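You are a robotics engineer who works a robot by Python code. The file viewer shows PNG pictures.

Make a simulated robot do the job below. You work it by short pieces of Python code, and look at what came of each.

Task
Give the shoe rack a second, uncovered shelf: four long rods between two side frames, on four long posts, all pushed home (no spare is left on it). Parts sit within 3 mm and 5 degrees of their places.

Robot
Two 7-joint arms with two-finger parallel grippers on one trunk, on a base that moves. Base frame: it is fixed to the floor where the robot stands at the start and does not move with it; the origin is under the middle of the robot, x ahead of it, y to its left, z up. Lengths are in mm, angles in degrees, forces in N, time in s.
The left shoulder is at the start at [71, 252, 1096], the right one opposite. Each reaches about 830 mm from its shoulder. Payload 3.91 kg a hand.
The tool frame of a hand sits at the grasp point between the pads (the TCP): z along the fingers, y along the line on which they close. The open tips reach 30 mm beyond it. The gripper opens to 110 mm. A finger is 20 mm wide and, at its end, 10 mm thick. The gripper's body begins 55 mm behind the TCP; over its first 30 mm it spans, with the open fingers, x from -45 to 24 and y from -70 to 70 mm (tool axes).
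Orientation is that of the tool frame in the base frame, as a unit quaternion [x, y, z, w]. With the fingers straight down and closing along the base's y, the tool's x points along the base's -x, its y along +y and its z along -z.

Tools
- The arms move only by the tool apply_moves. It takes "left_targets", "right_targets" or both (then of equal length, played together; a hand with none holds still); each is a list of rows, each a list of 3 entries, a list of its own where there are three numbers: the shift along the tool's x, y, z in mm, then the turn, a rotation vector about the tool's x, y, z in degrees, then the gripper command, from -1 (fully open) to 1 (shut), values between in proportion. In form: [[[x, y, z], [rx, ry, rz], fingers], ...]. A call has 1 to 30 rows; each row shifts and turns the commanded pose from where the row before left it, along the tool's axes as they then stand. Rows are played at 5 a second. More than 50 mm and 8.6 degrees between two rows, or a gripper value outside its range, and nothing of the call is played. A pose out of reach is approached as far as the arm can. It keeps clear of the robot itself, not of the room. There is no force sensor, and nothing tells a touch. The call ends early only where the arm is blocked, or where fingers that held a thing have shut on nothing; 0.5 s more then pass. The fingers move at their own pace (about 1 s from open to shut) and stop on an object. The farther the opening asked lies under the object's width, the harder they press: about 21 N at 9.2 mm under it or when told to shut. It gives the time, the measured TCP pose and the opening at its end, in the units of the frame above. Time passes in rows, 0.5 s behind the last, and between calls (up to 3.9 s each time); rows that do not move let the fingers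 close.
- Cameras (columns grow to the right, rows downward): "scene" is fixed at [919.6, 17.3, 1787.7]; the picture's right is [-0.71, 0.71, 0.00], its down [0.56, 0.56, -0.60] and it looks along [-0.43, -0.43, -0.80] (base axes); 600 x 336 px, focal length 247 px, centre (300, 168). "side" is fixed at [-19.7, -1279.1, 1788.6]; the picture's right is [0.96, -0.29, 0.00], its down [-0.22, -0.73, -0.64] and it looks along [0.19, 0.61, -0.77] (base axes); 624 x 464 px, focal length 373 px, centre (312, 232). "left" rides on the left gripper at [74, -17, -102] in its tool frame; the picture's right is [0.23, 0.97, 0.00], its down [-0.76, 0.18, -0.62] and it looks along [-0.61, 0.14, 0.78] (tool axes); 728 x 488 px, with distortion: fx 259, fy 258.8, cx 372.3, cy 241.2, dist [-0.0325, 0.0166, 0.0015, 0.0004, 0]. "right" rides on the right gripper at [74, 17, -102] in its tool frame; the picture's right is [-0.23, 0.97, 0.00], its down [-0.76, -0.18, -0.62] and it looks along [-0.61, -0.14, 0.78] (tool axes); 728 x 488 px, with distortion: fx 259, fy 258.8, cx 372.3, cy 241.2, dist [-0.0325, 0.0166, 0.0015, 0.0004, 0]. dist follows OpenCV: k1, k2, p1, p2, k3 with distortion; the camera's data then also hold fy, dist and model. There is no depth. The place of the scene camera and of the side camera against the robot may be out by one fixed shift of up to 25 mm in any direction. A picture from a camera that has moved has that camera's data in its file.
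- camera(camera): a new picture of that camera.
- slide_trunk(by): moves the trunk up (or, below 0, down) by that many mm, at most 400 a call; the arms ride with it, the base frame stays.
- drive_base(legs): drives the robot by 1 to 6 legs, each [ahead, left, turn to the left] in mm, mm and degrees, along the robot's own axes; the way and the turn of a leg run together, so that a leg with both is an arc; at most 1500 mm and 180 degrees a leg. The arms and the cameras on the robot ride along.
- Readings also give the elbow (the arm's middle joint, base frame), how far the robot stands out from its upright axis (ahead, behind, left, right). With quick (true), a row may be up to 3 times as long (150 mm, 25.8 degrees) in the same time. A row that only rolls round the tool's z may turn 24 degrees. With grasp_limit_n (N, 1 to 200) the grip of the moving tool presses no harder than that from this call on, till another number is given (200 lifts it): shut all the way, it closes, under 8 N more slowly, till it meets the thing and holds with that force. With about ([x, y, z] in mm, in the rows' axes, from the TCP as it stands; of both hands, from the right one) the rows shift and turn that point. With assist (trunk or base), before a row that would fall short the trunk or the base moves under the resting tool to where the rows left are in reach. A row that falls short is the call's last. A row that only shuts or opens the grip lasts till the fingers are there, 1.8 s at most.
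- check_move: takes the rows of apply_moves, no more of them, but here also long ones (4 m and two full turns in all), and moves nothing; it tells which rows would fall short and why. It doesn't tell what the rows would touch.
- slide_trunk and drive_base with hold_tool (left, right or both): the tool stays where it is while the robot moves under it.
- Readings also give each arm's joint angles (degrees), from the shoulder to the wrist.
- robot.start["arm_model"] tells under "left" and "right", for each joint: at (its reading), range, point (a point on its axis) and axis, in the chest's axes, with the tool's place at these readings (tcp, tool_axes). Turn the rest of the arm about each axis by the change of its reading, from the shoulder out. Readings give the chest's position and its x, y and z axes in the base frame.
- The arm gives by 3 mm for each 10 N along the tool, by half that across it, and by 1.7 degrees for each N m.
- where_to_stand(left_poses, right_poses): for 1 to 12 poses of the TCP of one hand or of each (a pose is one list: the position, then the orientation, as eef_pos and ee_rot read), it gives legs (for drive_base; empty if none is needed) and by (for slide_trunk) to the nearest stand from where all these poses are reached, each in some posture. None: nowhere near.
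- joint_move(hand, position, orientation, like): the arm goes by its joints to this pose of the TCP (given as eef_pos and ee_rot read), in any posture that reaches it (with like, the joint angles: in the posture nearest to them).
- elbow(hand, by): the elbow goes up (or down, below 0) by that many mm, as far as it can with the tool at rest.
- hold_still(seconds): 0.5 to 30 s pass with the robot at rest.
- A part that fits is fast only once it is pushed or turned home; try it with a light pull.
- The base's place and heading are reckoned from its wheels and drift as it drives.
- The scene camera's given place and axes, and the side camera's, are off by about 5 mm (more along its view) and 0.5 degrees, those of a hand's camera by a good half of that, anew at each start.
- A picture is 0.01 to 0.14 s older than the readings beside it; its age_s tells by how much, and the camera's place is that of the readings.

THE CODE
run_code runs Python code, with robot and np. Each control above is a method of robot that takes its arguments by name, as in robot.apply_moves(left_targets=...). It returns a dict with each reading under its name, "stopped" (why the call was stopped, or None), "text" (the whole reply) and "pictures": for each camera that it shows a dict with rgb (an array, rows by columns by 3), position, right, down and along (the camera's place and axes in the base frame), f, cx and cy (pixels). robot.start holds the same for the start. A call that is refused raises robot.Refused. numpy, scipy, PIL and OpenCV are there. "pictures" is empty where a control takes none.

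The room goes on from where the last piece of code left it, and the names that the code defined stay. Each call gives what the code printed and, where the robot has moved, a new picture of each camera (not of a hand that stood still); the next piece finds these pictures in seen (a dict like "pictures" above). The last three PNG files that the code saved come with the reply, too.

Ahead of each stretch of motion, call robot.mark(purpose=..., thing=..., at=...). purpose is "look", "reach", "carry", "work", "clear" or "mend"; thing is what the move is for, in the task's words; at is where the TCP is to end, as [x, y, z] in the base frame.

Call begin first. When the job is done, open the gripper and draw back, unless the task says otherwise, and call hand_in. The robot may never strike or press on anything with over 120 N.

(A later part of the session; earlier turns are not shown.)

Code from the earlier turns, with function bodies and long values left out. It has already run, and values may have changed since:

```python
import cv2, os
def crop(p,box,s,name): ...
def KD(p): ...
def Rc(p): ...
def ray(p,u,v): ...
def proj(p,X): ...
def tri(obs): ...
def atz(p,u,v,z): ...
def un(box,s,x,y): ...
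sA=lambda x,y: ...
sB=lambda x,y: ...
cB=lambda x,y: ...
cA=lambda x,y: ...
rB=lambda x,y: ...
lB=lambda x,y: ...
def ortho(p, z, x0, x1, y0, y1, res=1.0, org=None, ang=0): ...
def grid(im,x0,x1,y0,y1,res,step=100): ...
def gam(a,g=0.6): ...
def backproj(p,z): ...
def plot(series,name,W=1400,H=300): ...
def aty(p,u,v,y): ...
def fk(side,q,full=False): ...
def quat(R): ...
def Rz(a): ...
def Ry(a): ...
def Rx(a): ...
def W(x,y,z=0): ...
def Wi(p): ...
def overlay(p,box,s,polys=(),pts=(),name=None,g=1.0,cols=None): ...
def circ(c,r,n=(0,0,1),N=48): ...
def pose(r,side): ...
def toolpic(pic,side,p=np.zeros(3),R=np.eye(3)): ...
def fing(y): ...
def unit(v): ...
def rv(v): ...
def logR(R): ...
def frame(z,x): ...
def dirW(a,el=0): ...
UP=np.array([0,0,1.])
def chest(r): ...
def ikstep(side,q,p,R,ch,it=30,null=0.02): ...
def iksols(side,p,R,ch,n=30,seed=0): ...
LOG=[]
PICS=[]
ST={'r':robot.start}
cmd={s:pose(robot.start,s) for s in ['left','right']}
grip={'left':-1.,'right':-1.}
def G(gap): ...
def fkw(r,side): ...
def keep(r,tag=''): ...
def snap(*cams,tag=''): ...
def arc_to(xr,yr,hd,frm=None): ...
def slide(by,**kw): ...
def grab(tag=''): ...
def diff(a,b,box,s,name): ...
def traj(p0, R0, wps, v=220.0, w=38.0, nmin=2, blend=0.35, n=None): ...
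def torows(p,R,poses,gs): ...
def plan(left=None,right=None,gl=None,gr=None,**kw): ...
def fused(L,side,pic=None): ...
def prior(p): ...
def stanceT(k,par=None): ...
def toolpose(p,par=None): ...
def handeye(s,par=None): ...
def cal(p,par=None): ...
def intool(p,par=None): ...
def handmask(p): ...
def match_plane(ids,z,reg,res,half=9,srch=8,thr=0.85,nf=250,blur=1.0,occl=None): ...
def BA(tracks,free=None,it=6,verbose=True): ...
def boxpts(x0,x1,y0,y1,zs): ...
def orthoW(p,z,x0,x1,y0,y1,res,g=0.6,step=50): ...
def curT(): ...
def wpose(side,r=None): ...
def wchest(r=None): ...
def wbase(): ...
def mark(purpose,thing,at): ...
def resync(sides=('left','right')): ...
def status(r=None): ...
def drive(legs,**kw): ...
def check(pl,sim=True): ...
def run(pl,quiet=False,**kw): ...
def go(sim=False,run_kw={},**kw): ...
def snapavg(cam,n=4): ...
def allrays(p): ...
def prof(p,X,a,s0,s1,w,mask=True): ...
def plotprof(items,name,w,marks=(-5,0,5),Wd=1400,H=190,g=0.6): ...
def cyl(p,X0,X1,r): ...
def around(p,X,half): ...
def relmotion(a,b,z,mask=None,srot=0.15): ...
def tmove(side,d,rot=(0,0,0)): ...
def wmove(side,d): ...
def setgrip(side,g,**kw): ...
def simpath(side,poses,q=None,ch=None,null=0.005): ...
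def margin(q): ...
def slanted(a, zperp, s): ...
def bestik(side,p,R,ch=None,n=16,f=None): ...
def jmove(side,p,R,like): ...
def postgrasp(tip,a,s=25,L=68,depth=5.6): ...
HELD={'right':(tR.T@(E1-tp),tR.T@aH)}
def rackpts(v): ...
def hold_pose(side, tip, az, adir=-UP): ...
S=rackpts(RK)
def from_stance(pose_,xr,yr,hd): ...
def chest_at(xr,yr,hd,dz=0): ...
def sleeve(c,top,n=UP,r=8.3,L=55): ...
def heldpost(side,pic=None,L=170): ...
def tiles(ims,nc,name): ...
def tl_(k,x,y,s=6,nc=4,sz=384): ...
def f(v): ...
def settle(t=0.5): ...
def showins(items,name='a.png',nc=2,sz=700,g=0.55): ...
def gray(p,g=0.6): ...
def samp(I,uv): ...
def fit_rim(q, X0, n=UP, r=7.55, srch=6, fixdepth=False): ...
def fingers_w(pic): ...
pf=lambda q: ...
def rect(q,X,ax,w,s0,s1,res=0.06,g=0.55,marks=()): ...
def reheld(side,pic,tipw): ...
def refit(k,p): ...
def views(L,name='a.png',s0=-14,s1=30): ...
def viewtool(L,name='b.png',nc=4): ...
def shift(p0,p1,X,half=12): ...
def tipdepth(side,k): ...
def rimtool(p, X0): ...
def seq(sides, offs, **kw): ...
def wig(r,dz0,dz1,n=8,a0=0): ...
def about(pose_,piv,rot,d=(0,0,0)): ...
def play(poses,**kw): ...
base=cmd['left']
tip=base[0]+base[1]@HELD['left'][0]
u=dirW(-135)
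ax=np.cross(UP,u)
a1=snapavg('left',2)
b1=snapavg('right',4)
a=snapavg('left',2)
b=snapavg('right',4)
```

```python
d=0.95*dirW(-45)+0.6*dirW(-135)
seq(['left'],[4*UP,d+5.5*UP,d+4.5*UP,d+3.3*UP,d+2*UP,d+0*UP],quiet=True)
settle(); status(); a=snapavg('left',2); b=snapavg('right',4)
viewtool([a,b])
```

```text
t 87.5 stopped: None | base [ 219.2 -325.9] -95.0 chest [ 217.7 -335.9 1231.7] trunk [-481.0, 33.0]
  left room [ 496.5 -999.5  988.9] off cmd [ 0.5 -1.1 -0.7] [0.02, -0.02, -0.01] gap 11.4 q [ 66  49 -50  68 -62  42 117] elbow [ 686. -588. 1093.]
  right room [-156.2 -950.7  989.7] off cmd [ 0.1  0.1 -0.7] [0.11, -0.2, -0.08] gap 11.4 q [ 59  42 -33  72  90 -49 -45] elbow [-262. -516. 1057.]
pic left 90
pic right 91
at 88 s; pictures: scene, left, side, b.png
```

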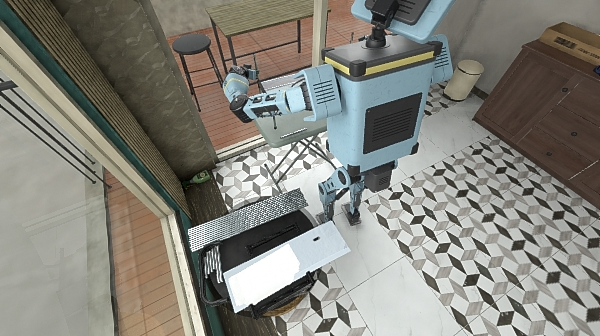

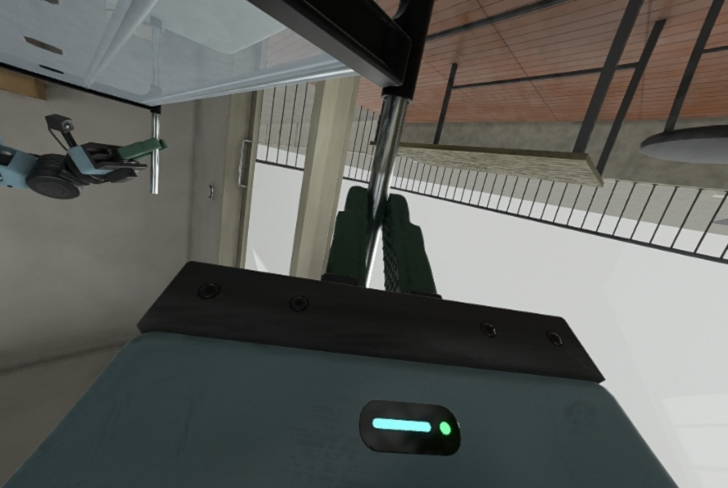

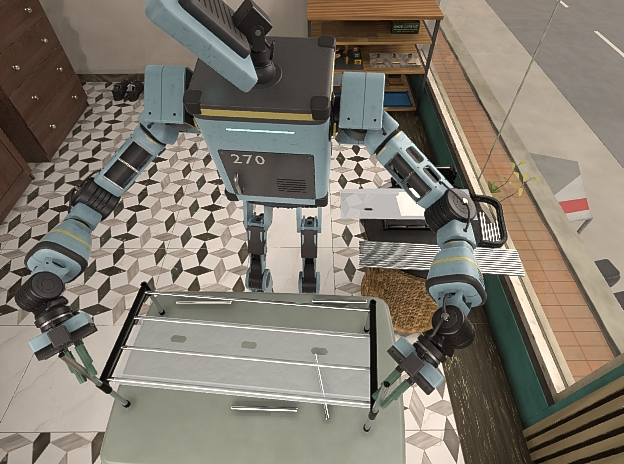

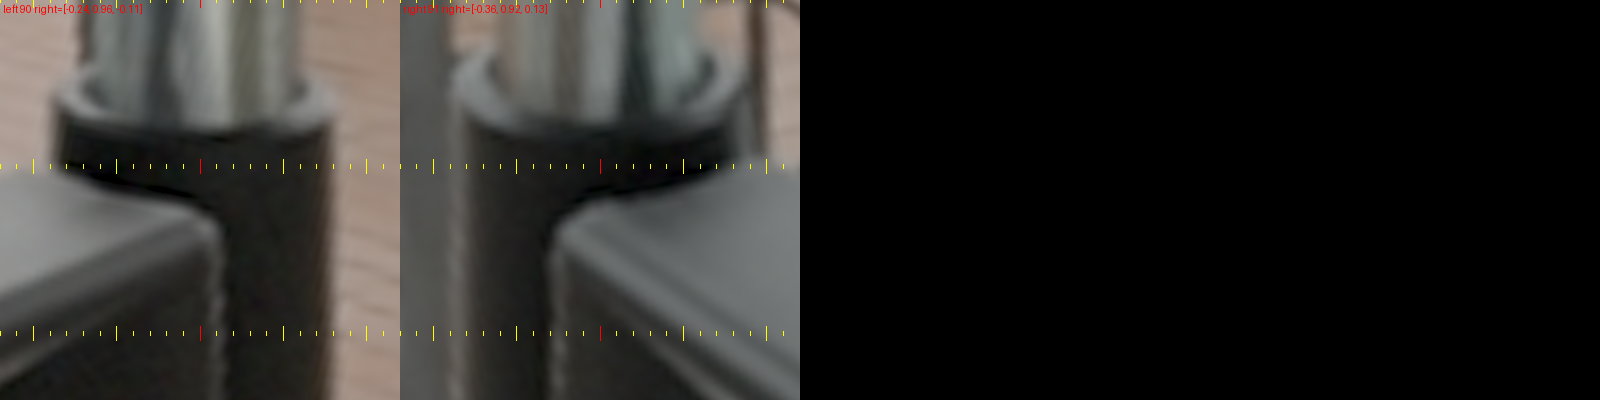

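```python
def lag(s): return float((wpose(s)[0]-cmd[s][0])[2])
hist=[(a,b)]
for k in range(4):
    mv={s:[wmove(s,-6*UP)] for s in cmd if lag(s)<4}
    if not mv: break
    go(**mv,n=2,run_kw=dict(quiet=True)); print({s:round(lag(s),1) for s in cmd},tipdepth('left','FL'),tipdepth('right','FR'))
    hist.append((snapavg('left',1),snapavg('right',1)))
status()
tiles([rect(cal(h[0]),S['FR'],UP,20,-15,175,0.25) for h in hist]+[rect(cal(h[1]),S['FL'],UP,20,-15,175,0.25) for h in hist],10,'a.png')
```

```text
check: 2 rows; every row is in reach
{'left': -1.2, 'right': -1.1} 11.8 13.4
pic left 92
pic right 93
check: 2 rows; every row is in reach
{'left': -1.6, 'right': -0.9} 18.2 19.3
pic left 94
pic right 95
check: 2 rows; every row is in reach
{'left': -0.3, 'right': -0.3} 22.8 24.6
pic left 96
pic right 97
check: 2 rows; every row is in reach
{'left': 4.4, 'right': 4.7} 24.1 25.6
pic left 98
pic right 99
t 90.3 stopped: None | base [ 219.2 -325.9] -95.0 chest [ 217.6 -336.4 1234.3] trunk [-481.0, 33.0]
  left room [ 496.5 -999.7  970. ] off cmd [ 0.6 -1.3  4.4] [-0.18, 0.05, 0.02] gap 11.4 q [ 64  48 -49  65 -61  42 113] elbow [ 680. -590. 1085.]
  right room [-154.9 -952.7  971. ] off cmd [ 1.3 -1.9  4.7] [-0.16, -0.33, -0.16] gap 11.4 q [ 58  40 -32  69  91 -48 -48] elbow [-255. -517. 1053.]
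at 90 s; pictures: scene, right, left, side, a.png
```

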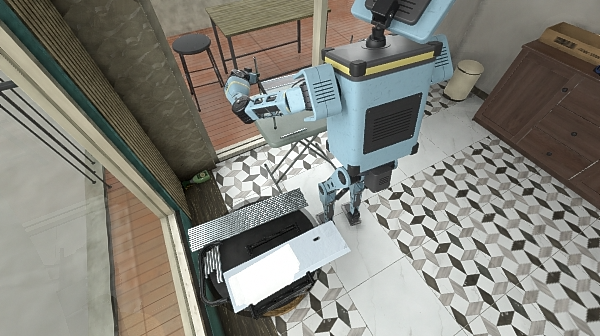

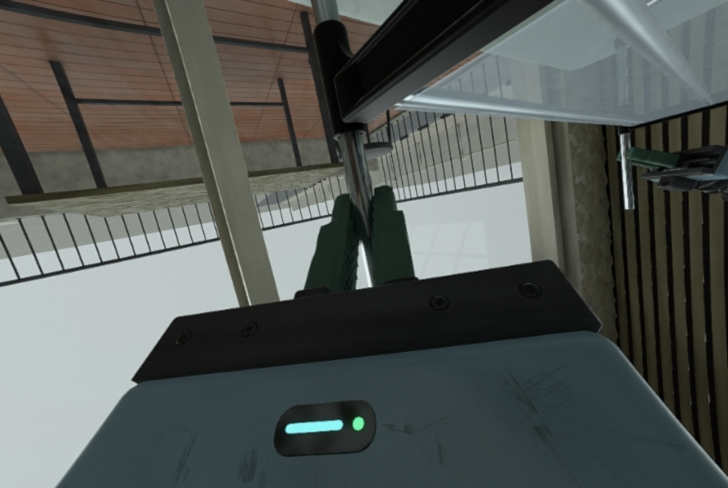

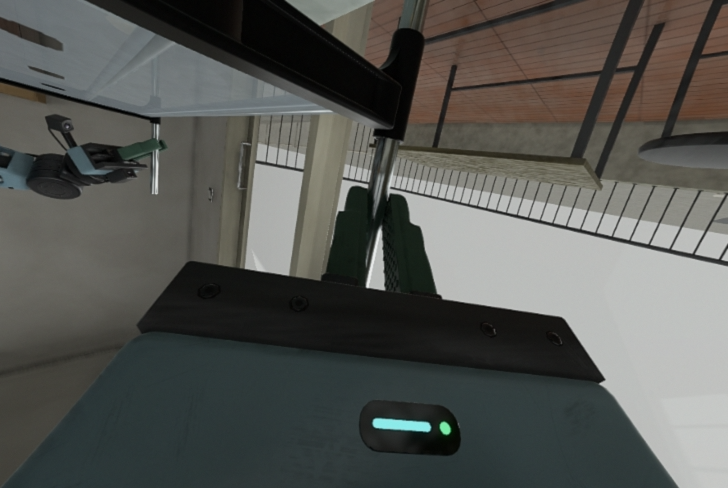

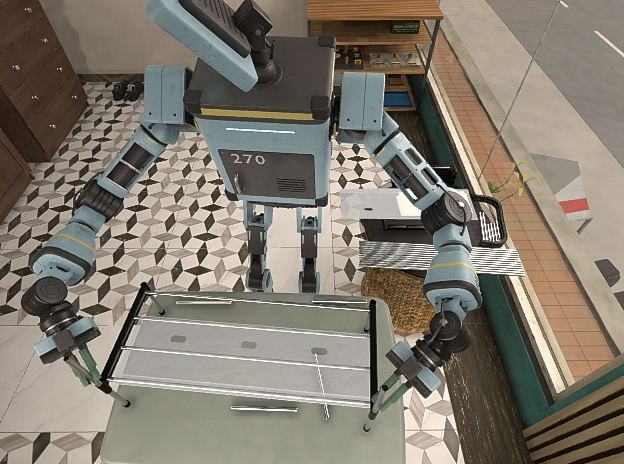

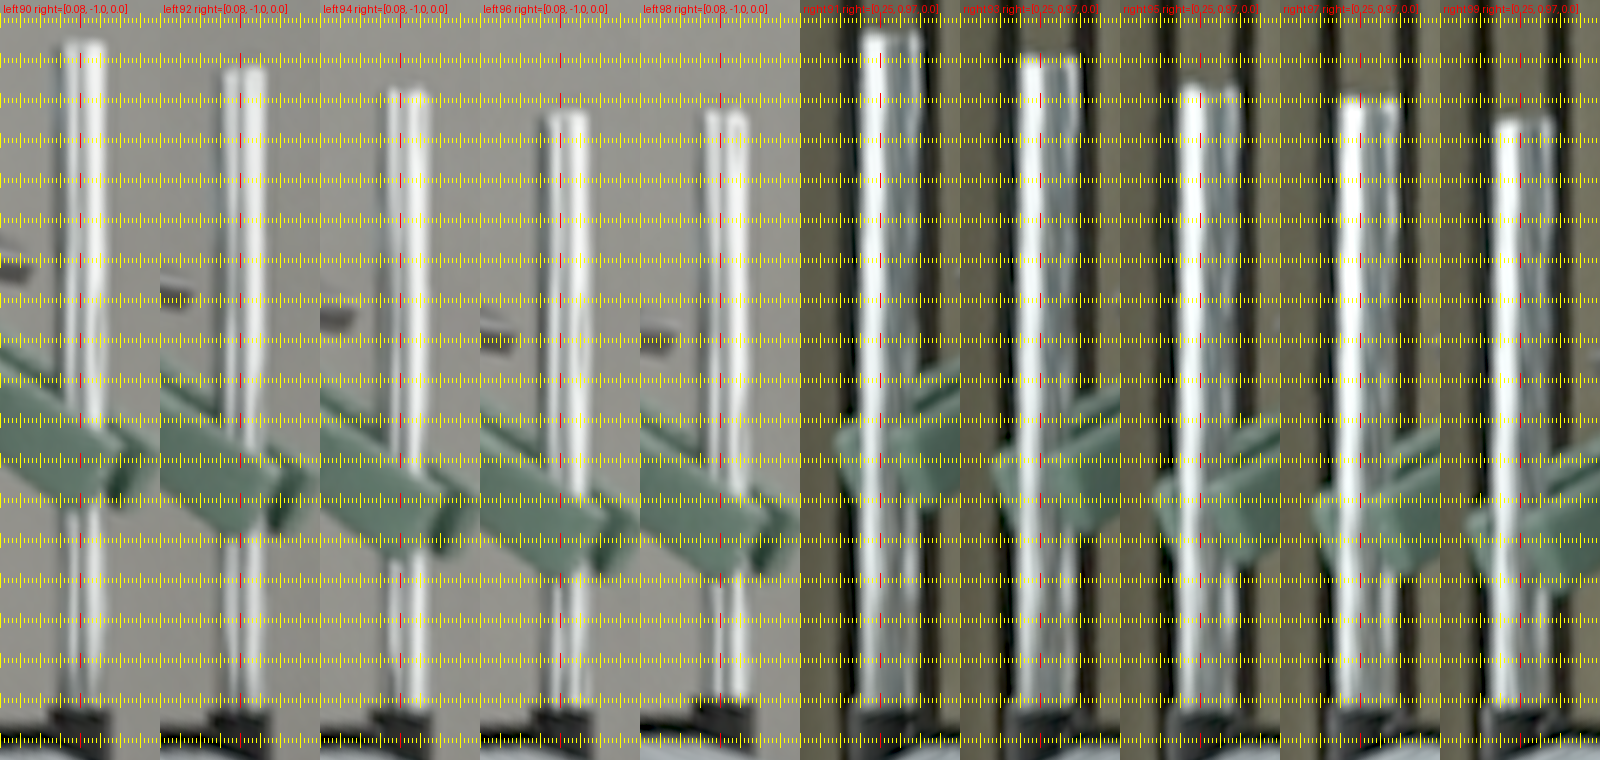

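```python
seq(['left','right'],[-2.5*UP,-5*UP],quiet=True); settle(); print({s:round(lag(s),1) for s in cmd},tipdepth('left','FL'),tipdepth('right','FR'))
hist.append((snapavg('left',2),snapavg('right',2)))
seq(['left','right'],[5*UP,10*UP,13.5*UP],quiet=True); settle(); print({s:round(lag(s),1) for s in cmd},tipdepth('left','FL'),tipdepth('right','FR'))
hist.append((snapavg('left',2),snapavg('right',2))); status()
def viewtool(L,name='b.png',nc=4,s0=-14,s1=10,w=12):
    tiles([rect(intool(p),HELD[p['cam']][0],-HELD[p['cam']][1],w,s0,s1,0.06) for p in L],nc,name)
viewtool([h[0] for h in hist[-4:]]+[h[1] for h in hist[-4:]],s0=10,s1=34)
```

```text
{'left': 8.0, 'right': 8.0} 25.2 27.0
pic left 100
pic right 101
{'left': 0.7, 'right': -1.7} 19.3 23.5
pic left 102
pic right 103
t 93.8 stopped: None | base [ 219.2 -325.9] -95.0 chest [ 216.9 -336.6 1232.6] trunk [-481.0, 33.0]
  left room [ 495.5 -999.7  974.8] off cmd [-0.5 -1.3  0.7] [-0.02, -0.01, 0.1] gap 11.4 q [ 64  48 -50  66 -61  42 115] elbow [ 683. -591. 1088.]
  right room [-155.6 -951.2  973.2] off cmd [ 0.6 -0.4 -1.7] [0.08, -0.22, -0.07] gap 11.4 q [ 58  41 -32  70  91 -49 -47] elbow [-256. -512. 1055.]
at 94 s; pictures: scene, right, left, side, b.png
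```

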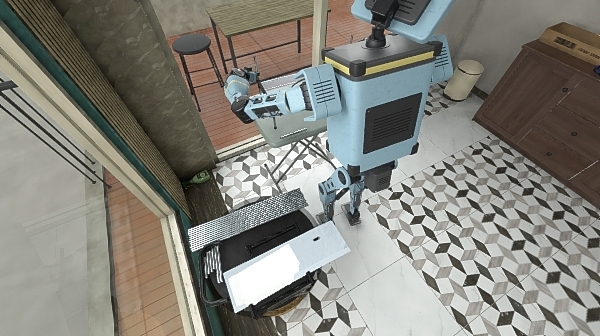

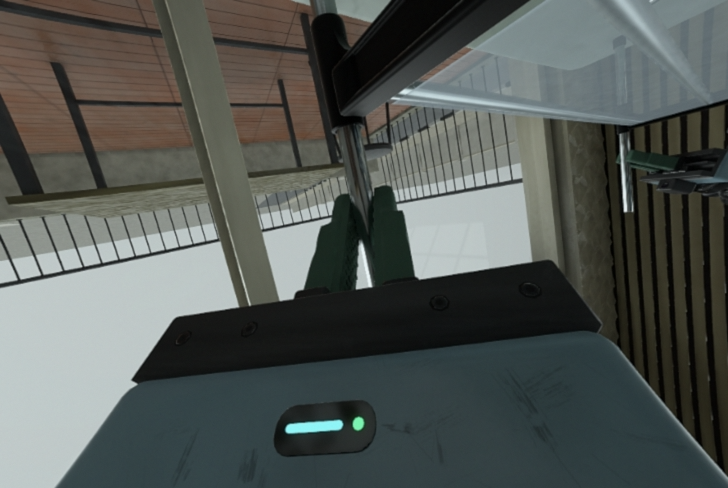

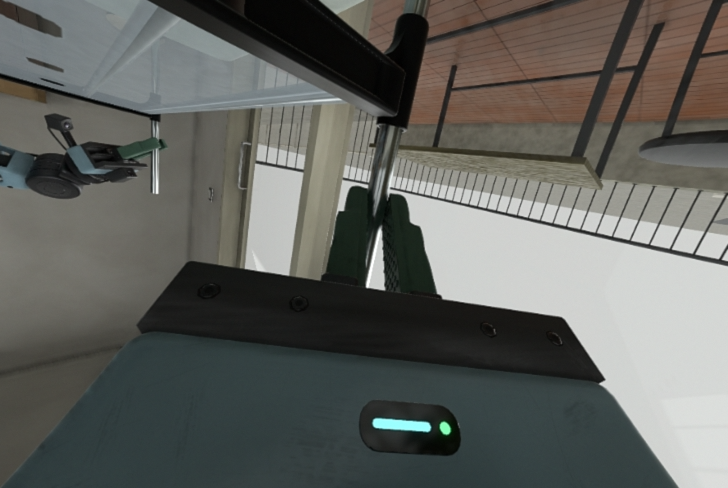

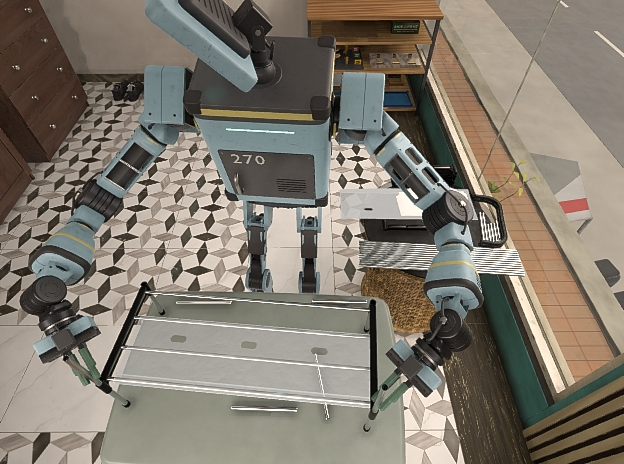

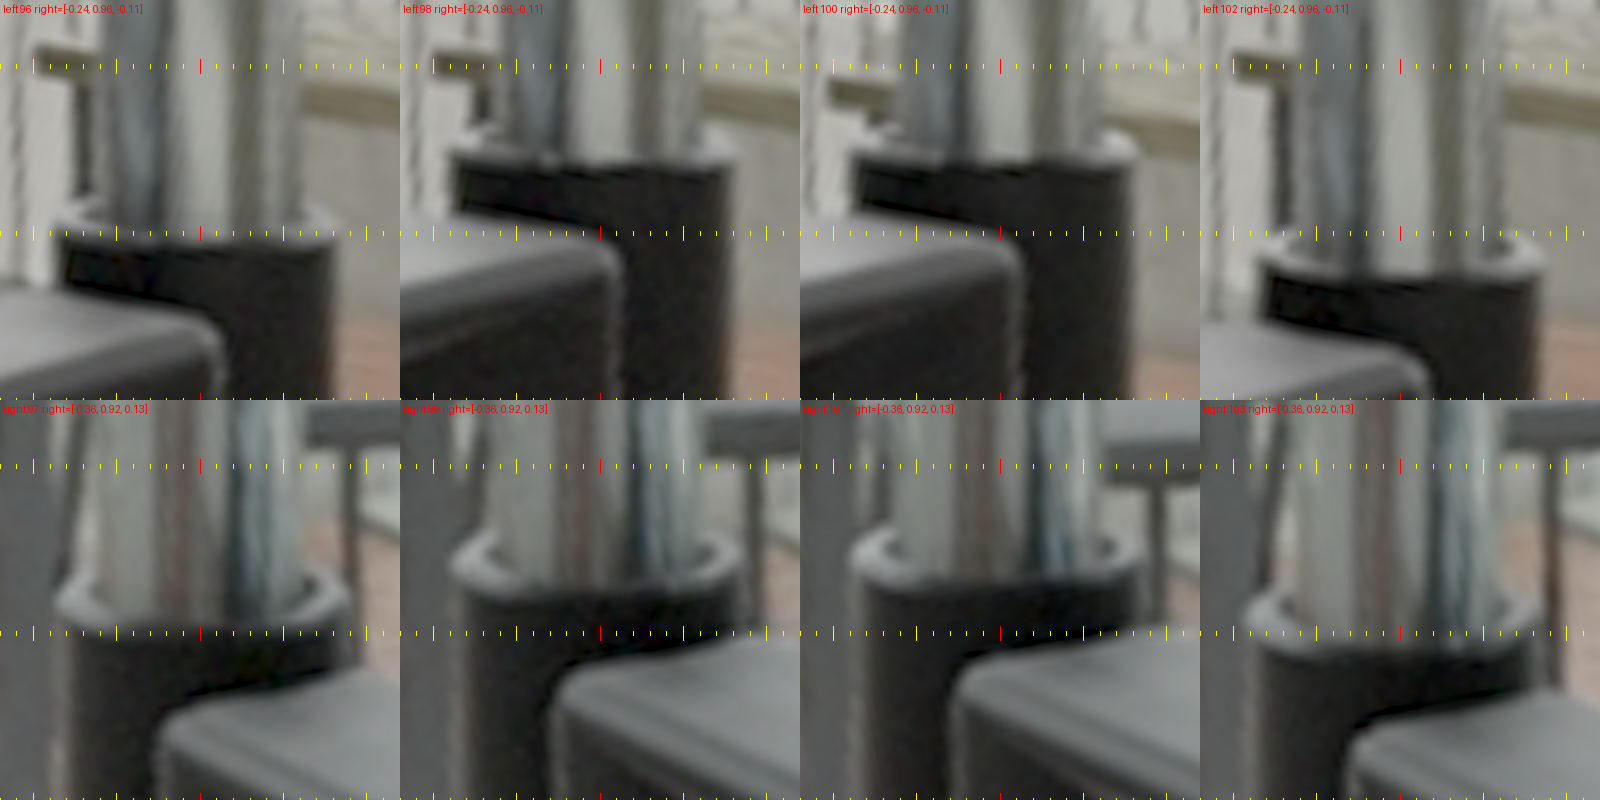

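```python
c=snapavg('side',6)
def pshift(p0,p1,uv,half=8):
    u,v=np.round(uv).astype(int); A=gray(p0,1).astype(np.float32); B=gray(p1,1).astype(np.float32)
    T=A[v-half:v+half+1,u-half:u+half+1]; M=np.array([[1,0,u-half],[0,1,v-half]],np.float32)
    try: _,M2=cv2.findTransformECC(T,B,M.copy(),cv2.MOTION_TRANSLATION,(3,100,1e-5),None,3)
    except Exception: return None
    return np.round(M2[:,2]-M[:,2],2).astype(float).round(2).tolist()
for i in (3,39,72,79,c['id']):
    print(i,[pshift(PICS[36],PICS[i],uv,6) for uv in [(144,285),(162,312),(127,404),(366,330),(249,344),(179,338)]])
for L in LOG[-9:]: print(L['clock'],L['chest position'],np.round(np.degrees(np.arcsin(-L['chest axes'][0][2])),2),L['left_finger_gap'],L['right_finger_gap'])
tiles([rect(cal(h[0]),S['FR'],UP,20,-15,175,0.25) for h in hist[-3:]]+[rect(cal(h[1]),S['FL'],UP,20,-15,175,0.25) for h in hist[-3:]],10,'a.png')
tiles([rect(cal(h[0]),S['FL'],UP,20,-70,30,0.15) for h in hist[-3:]]+[rect(cal(h[1]),S['FR'],UP,20,-70,30,0.15) for h in hist[-3:]],10,'b.png')
```

```text
pic side 104
3 [[-0.03, -0.31], [-0.17, -0.01], [-0.14, -0.11], [-5.87, -0.09], [-0.14, -0.1], [-0.29, -0.08]]
39 [[0.02, -0.15], [0.01, 0.0], [-0.02, -0.01], [-1.01, 0.38], [-0.14, -0.02], [-0.17, 0.0]]
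72 [[-0.1, -0.13], [-0.07, 0.22], [-0.01, -0.02], [-1.19, 0.81], [-0.48, 0.85], [-0.7, 0.68]]
79 [[-0.02, -0.13], [-0.07, 0.22], [0.0, 0.0], [-0.73, 0.73], [-0.33, 0.7], [-0.59, 0.6]]
104 [[0.07, -0.23], [-0.05, 0.22], [0.02, -0.03], [-2.88, 0.69], [-0.37, 0.52], [-0.6, 0.51]]
87.5 [115.3, -387.8, 1231.7] 14.96 11.4 11.4
88.4 [115.3, -387.8, 1231.7] 14.96 11.4 11.4
89.0 [115.3, -388.0, 1231.6] 14.98 11.4 11.4
89.7 [115.3, -387.9, 1231.6] 14.96 11.4 11.4
90.3 [115.1, -388.3, 1234.3] 14.86 11.4 11.4
91.0 [115.8, -386.2, 1232.4] 14.76 11.4 11.4
91.7 [115.8, -386.3, 1232.1] 14.82 11.4 11.4
93.3 [114.4, -388.4, 1232.6] 14.96 11.4 11.4
93.8 [114.4, -388.3, 1232.6] 14.96 11.4 11.4
at 94 s; pictures: a.png
```

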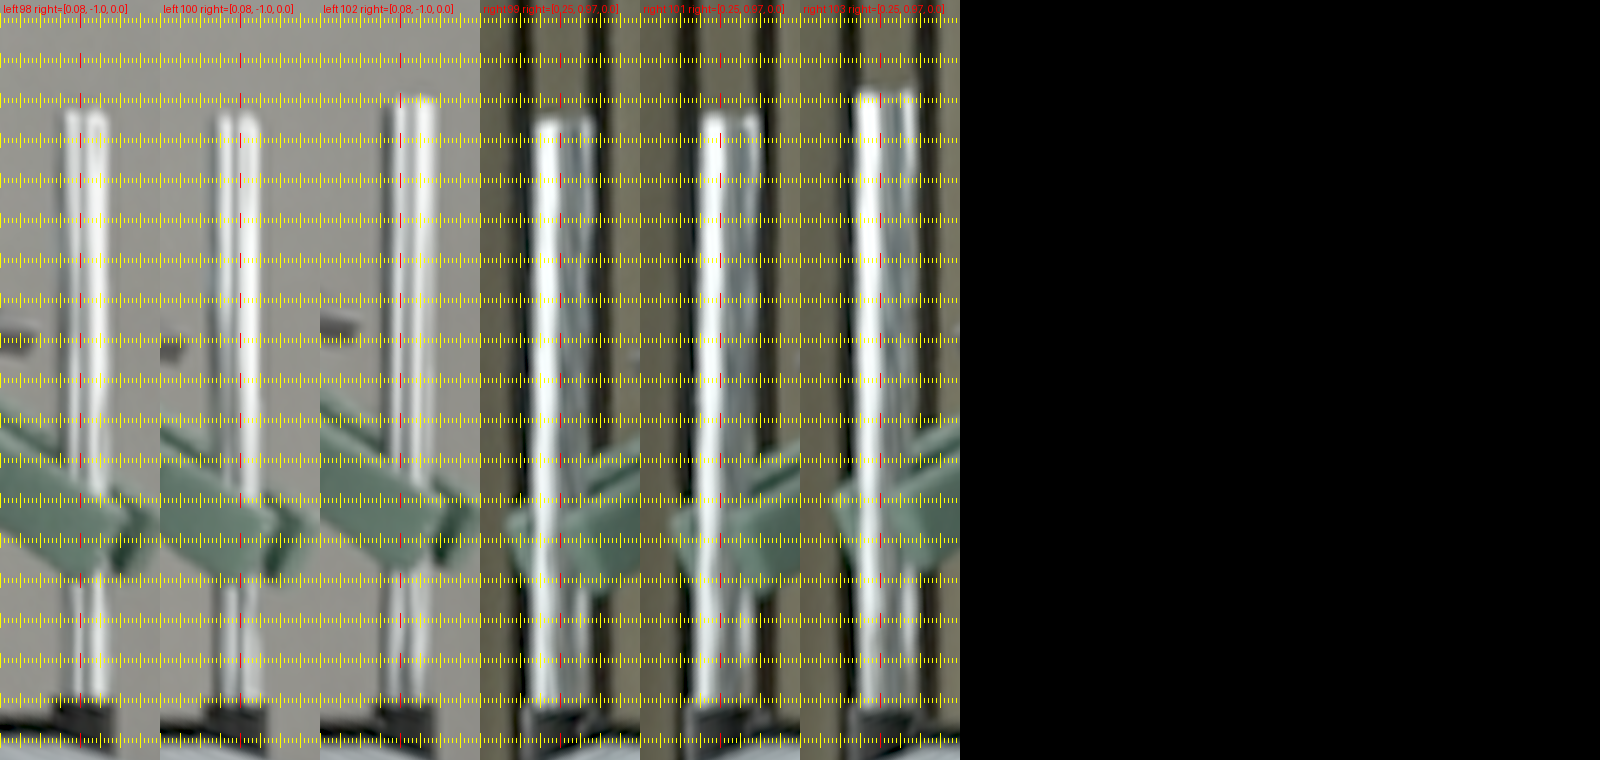

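```python
H2=[]
for dz in (-13.5,-4,-4):
    seq(['right'],[dz*UP/2,dz*UP],quiet=True); settle(); print(round(lag('right'),1),tipdepth('right','FR'),np.round(Wi(logR(wpose('right')[1]@cmd['right'][1].T)),2).tolist(),ST['r']['right_finger_gap'])
    H2.append((snapavg('left',2),snapavg('right',2)))
viewtool([h[1] for h in H2],s0=10,s1=40)
tiles([rect(cal(h[0]),S['FR'],UP,20,-15,175,0.25) for h in H2],10,'a.png'); status()
```

```text
7.8 27.2 [-0.9, -0.8, -0.26] 11.4
pic left 105
pic right 106
8.0 31.0 [-0.92, -0.73, -0.16] 11.4
pic left 107
pic right 108
8.4 34.5 [-1.0, -0.83, -0.18] 11.4
pic left 109
pic right 110
t 97.6 stopped: None | base [ 219.2 -325.9] -95.0 chest [ 219.2 -335.5 1232.9] trunk [-481.0, 33.0]
  left room [ 496.2 -999.5  975.2] off cmd [ 0.3 -1.   1.1] [-0.1, -0.04, 0.06] gap 11.4 q [ 64  48 -50  66 -61  42 115] elbow [ 682. -590. 1088.]
  right room [-154.1 -952.   961.8] off cmd [ 2.1 -1.2  8.4] [-1.0, -0.83, -0.18] gap 11.4 q [ 57  40 -33  68  93 -47 -51] elbow [-254. -515. 1051.]
at 98 s; pictures: scene, right, side, b.png, a.png
```

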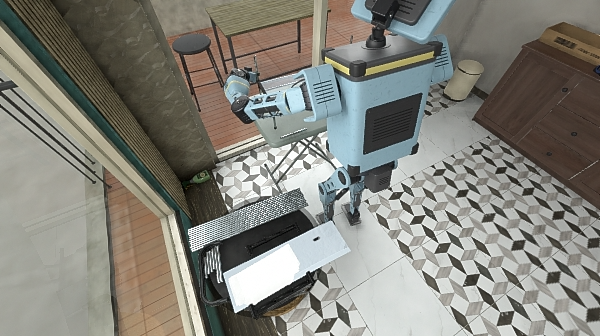

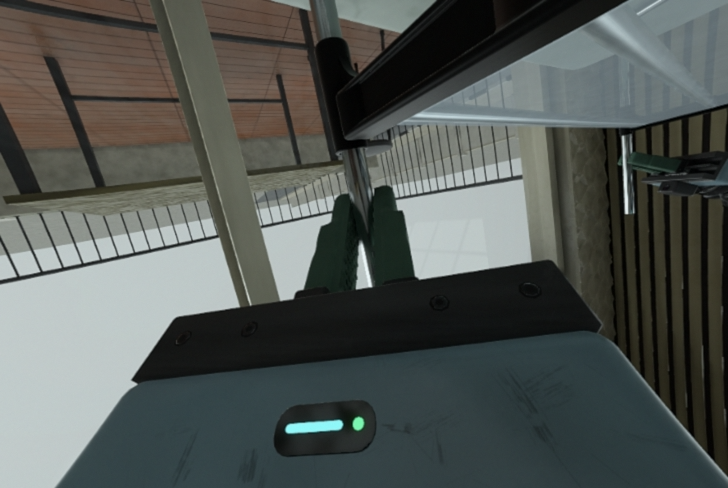

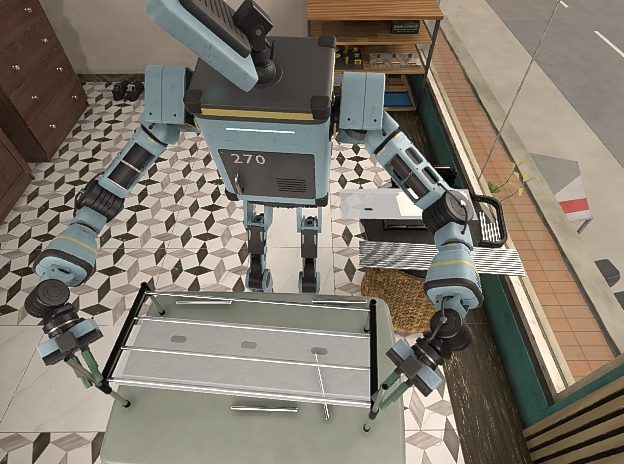

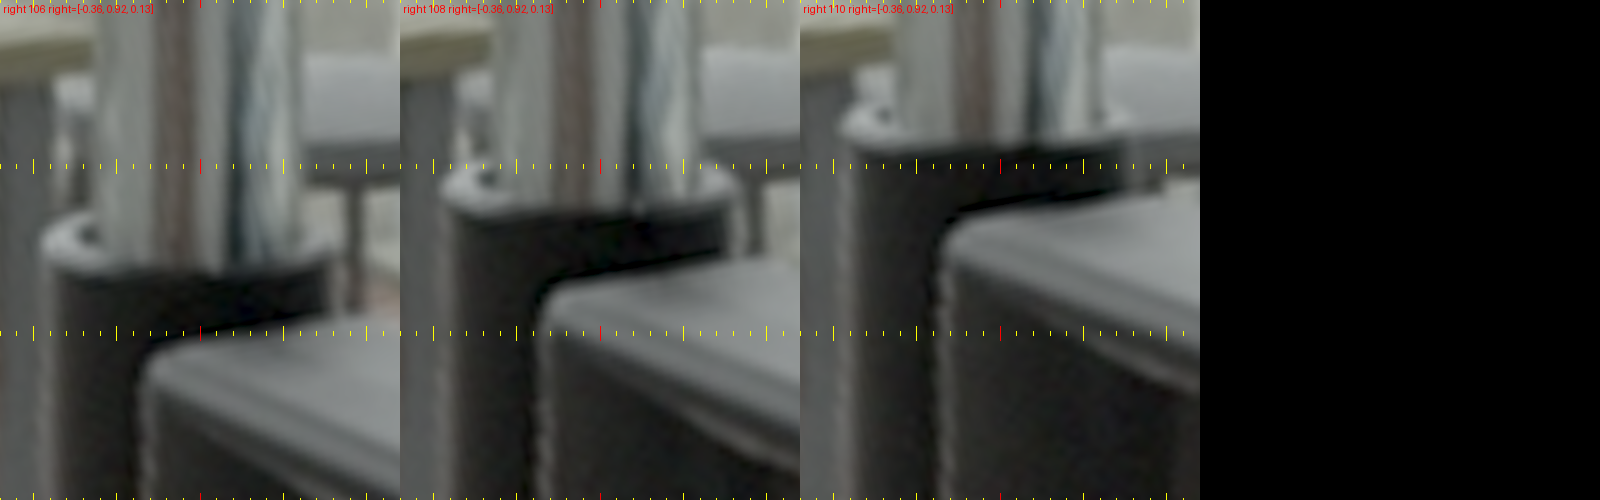

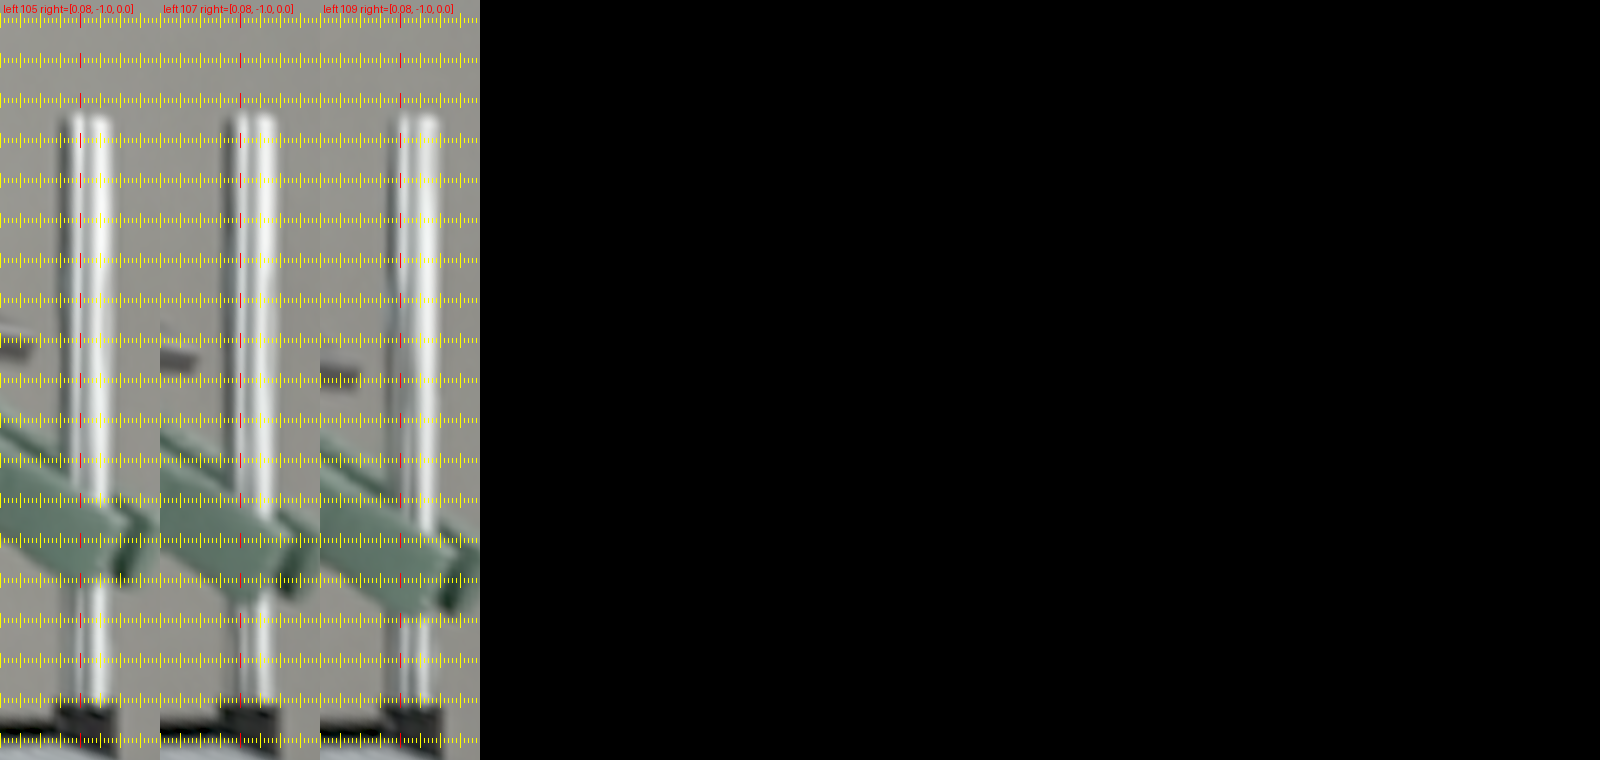

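```python
last=None
for L in LOG[-19:]:
    last=L.get('cmd',last)
    if last is None: continue
    print(L['clock'],*[(s[0],Wi(wpose(s,L)[0]-last[s][0]),np.round(Wi(logR(wpose(s,L)[1]@last[s][1].T)),2).tolist(),round(last[s][0][2],1)) for s in cmd])
tiles([rect(cal(i),S['FL'],UP,20,-75,30,0.13,g=0.45) for i in (96,98,100,102)]+[rect(cal(i),S['FR'],UP,20,-75,30,0.13,g=0.45) for i in (97,101,103,110)],4,'c.png')
```

```text
85.1 ('l', array([-0.6, -1.5,  2.9]), [-0.27, 0.28, 0.05], np.float64(989.6)) ('r', array([-0. , -0.3, -0.6]), [0.07, -0.21, -0.09], np.float64(990.4))
85.6 ('l', array([-0.7, -1.7,  2.8]), [-0.26, 0.28, 0.06], np.float64(989.6)) ('r', array([ 0.3, -0.3, -0.5]), [0.07, -0.23, -0.08], np.float64(990.4))
87.0 ('l', array([ 1. , -1.1, -0.6]), [-0.03, -0.03, 0.02], np.float64(989.6)) ('r', array([ 0. ,  0. , -0.6]), [0.11, -0.2, -0.08], np.float64(990.4))
87.5 ('l', array([ 0.5, -1.1, -0.7]), [0.02, -0.02, -0.01], np.float64(989.6)) ('r', array([ 0.1,  0.1, -0.7]), [0.11, -0.2, -0.08], np.float64(990.4))
88.4 ('l', array([ 1. ,  0.2, -1.2]), [0.04, -0.06, -0.03], np.float64(983.6)) ('r', array([ 0.6, -0.5, -1.1]), [0.05, -0.23, -0.12], np.float64(984.4))
89.0 ('l', array([ 0.7, -0.7, -1.6]), [0.07, -0.04, -0.05], np.float64(977.6)) ('r', array([ 0.6, -0.1, -0.9]), [0.22, -0.2, -0.14], np.float64(978.4))
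89.7 ('l', array([-0.6, -1.4, -0.3]), [0.03, -0.03, -0.03], np.float64(971.6)) ('r', array([ 0.8, -0.6, -0.3]), [0.04, -0.27, 0.02], np.float64(972.4))
90.3 ('l', array([ 0.6, -1.3,  4.4]), [-0.18, 0.05, 0.02], np.float64(965.6)) ('r', array([ 1.3, -1.9,  4.7]), [-0.16, -0.33, -0.16], np.float64(966.4))
91.0 ('l', array([ 1. , -1. ,  8.2]), [-0.55, 0.46, 0.06], np.float64(960.6)) ('r', array([-0.1, -0.2,  8.5]), [-0.82, -0.56, -0.14], np.float64(961.4))
91.7 ('l', array([ 0.5, -0.7,  8. ]), [-0.61, 0.62, 0.05], np.float64(960.6)) ('r', array([ 0.1, -0.4,  8. ]), [-0.94, -0.71, -0.18], np.float64(961.4))
93.3 ('l', array([-0.3, -1.3,  1.2]), [-0.06, -0.03, 0.13], np.float64(974.1)) ('r', array([ 0.2, -0.5, -1. ]), [0.0, -0.22, -0.12], np.float64(974.9))
93.8 ('l', array([-0.5, -1.3,  0.7]), [-0.02, -0.01, 0.1], np.float64(974.1)) ('r', array([ 0.6, -0.4, -1.7]), [0.08, -0.22, -0.07], np.float64(974.9))
94.7 ('l', array([1.3, 0.4, 0.6]), [-0.05, 0.07, 0.0], np.float64(974.1)) ('r', array([ 1.1, -1.6,  8.8]), [-0.76, -0.63, -0.17], np.float64(961.4))
95.2 ('l', array([1.3, 0.4, 0.2]), [-0.05, 0.03, 0.0], np.float64(974.1)) ('r', array([ 1.1, -0.8,  7.8]), [-0.9, -0.8, -0.26], np.float64(961.4))
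96.0 ('l', array([1.2, 0.4, 0.6]), [-0.0, 0.01, -0.01], np.float64(974.1)) ('r', array([ 1.5, -0.7,  8.2]), [-0.92, -0.74, -0.16], np.float64(957.4))
96.5 ('l', array([ 0.3, -1.1,  1.1]), [-0.04, -0.02, 0.02], np.float64(974.1)) ('r', array([ 1.7, -0.9,  8. ]), [-0.92, -0.73, -0.16], np.float64(957.4))
97.1 ('l', array([ 0., -1.,  1.]), [-0.1, -0.02, 0.03], np.float64(974.1)) ('r', array([ 2.2, -1.1,  8.5]), [-1.02, -0.84, -0.16], np.float64(953.4))
97.6 ('l', array([ 0.3, -1. ,  1.1]), [-0.1, -0.04, 0.06], np.float64(974.1)) ('r', array([ 2.1, -1.2,  8.4]), [-1.0, -0.83, -0.18], np.float64(953.4))
at 98 s; pictures: c.png
```

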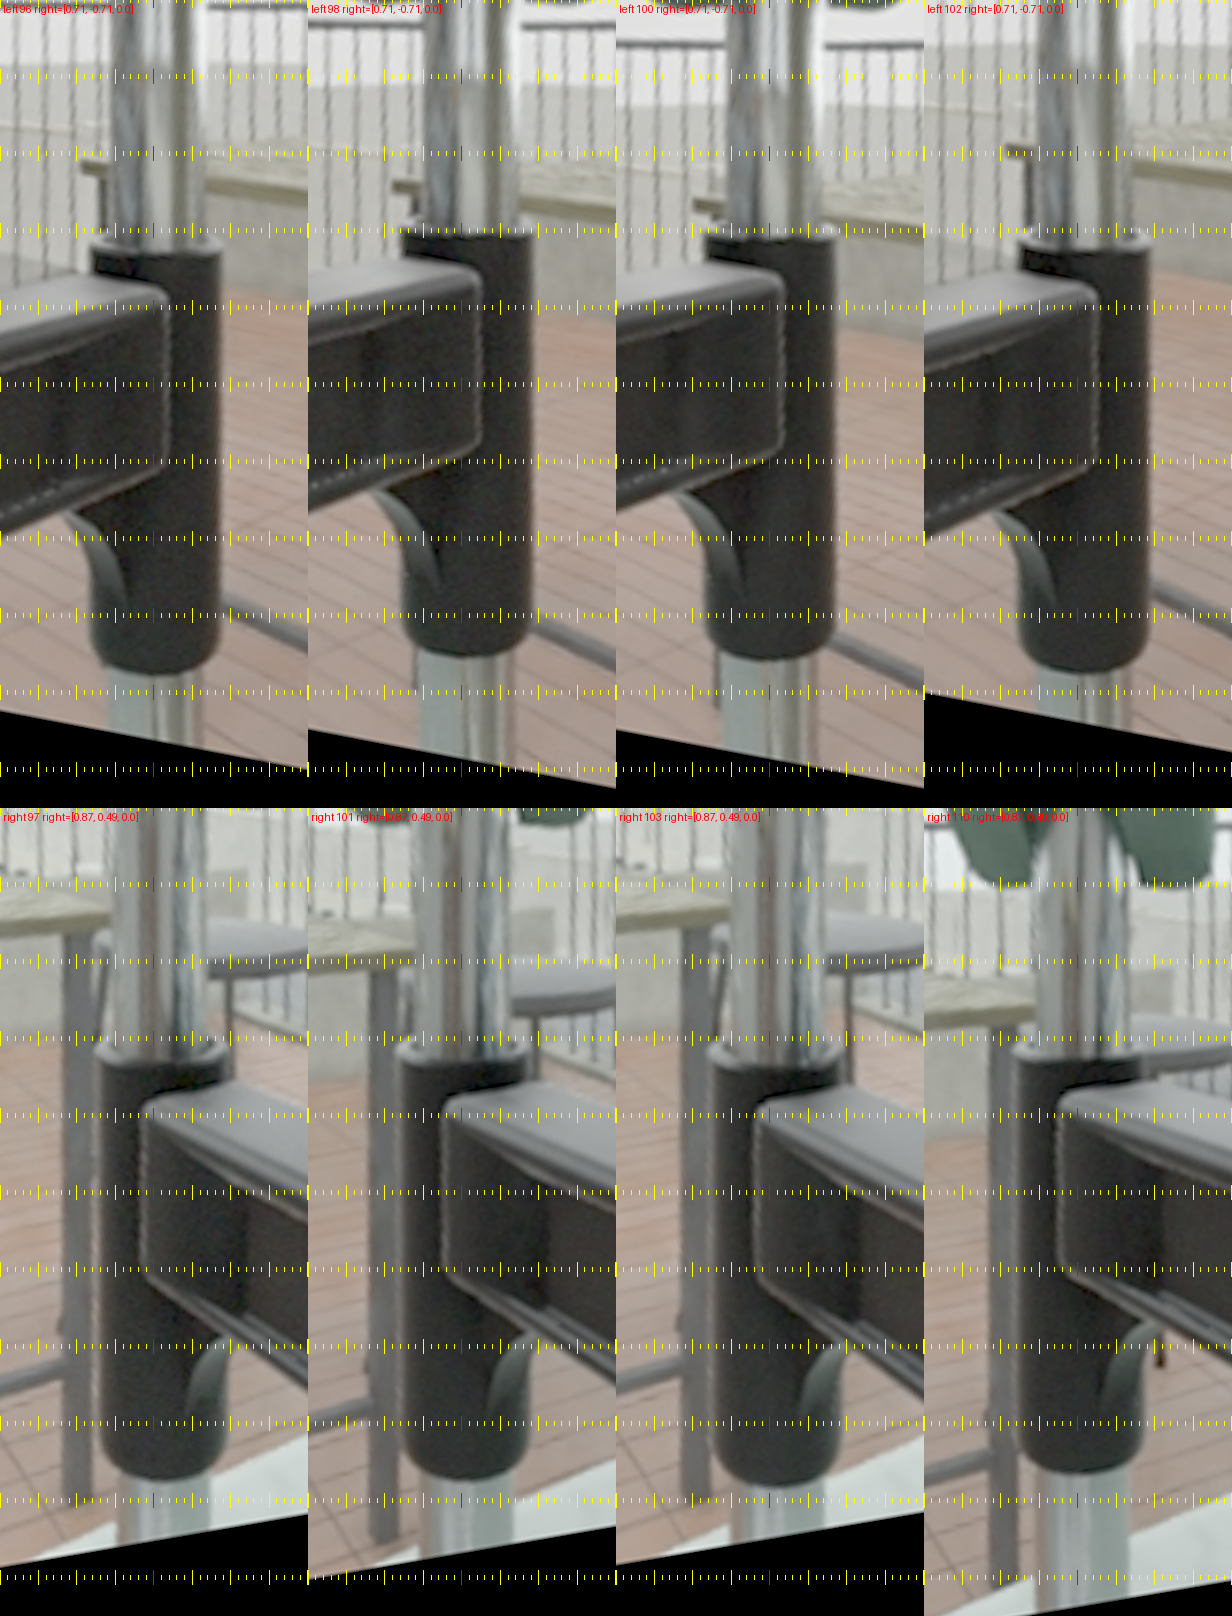

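```python
r0=H2[-1][1]; H3=[]
for dz in (7,1.5,1.5,1.5):
    seq(['right'],[dz*UP],quiet=True); settle(); b=snapavg('right',2); H3.append(b)
    print(round(lag('right'),1),np.round(Wi(logR(wpose('right')[1]@cmd['right'][1].T)),2).tolist(),np.round(shift(r0,b,S['FR']-10*UP,14),2).tolist(),round(wpose('right')[0][2],1))
viewtool(H3,s0=20,s1=40)
```

```text
pic right 111
2.1 [-0.28, -0.37, -0.11] [0.04, 0.35] 962.5
pic right 112
0.6 [-0.1, -0.32, -0.14] [0.05, 0.45] 962.5
pic right 113
-1.1 [-0.04, -0.22, -0.16] [0.1, 0.46] 962.3
pic right 114
-1.4 [0.08, -0.18, -0.07] [0.1, 1.85] 963.5
at 103 s; pictures: scene, side, b.png
```

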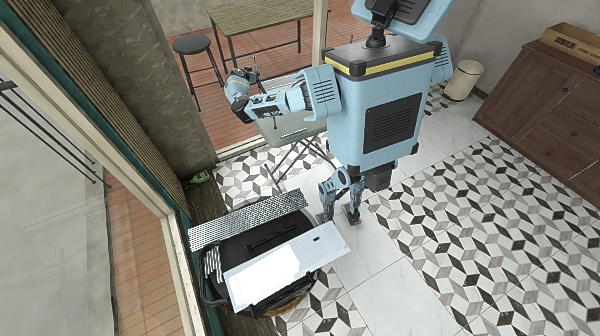

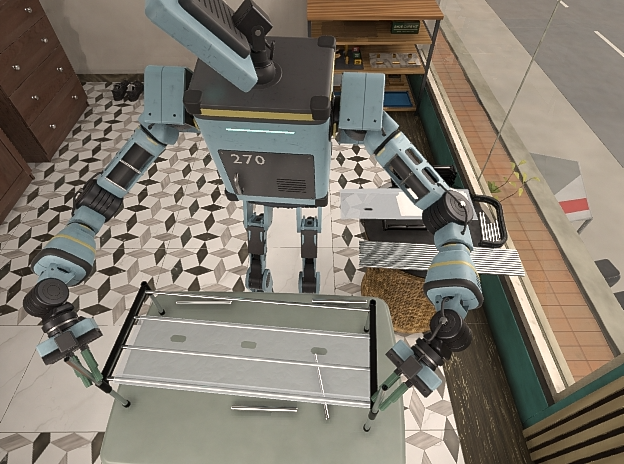

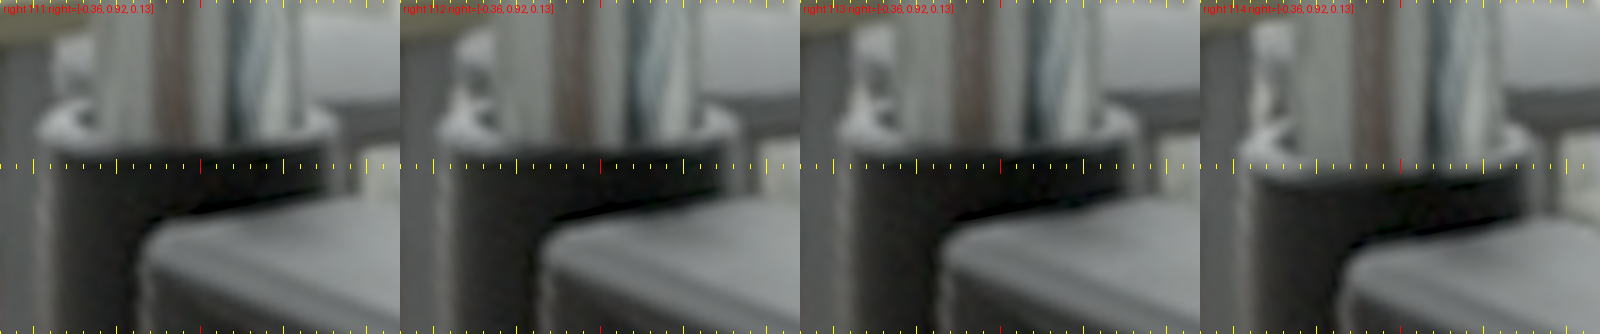

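```python
HELD['right']=(HELD['right'][0]-7.7*HELD['right'][1],HELD['right'][1])
seq(['right'],[8*UP,18*UP,28*UP,34*UP,31*UP,28*UP,26*UP],quiet=True); settle(1.0); status()
b=snapavg('right',3); a=snapavg('left',3)
viewtool([PICS[41],PICS[66],b])
views([(PICS[40],S['FR']),(PICS[65],S['FR']),(a,S['FR'])])
```

```text
t 105.7 stopped: None | base [ 219.2 -325.9] -95.0 chest [ 216.9 -336.4 1233.4] trunk [-481.0, 33.0]
  left room [ 495.5 -999.7  975. ] off cmd [-0.4 -1.3  1. ] [-0.03, -0.07, 0.07] gap 11.4 q [ 64  48 -50  66 -61  42 115] elbow [ 682. -590. 1088.]
  right room [-156.1 -951.4  990.9] off cmd [ 0.1 -0.6  0.1] [0.04, -0.21, -0.08] gap 11.4 q [ 60  42 -34  72  91 -49 -45] elbow [-261. -517. 1059.]
pic right 115
pic left 116
at 106 s; pictures: scene, right, side, b.png, a.png
```

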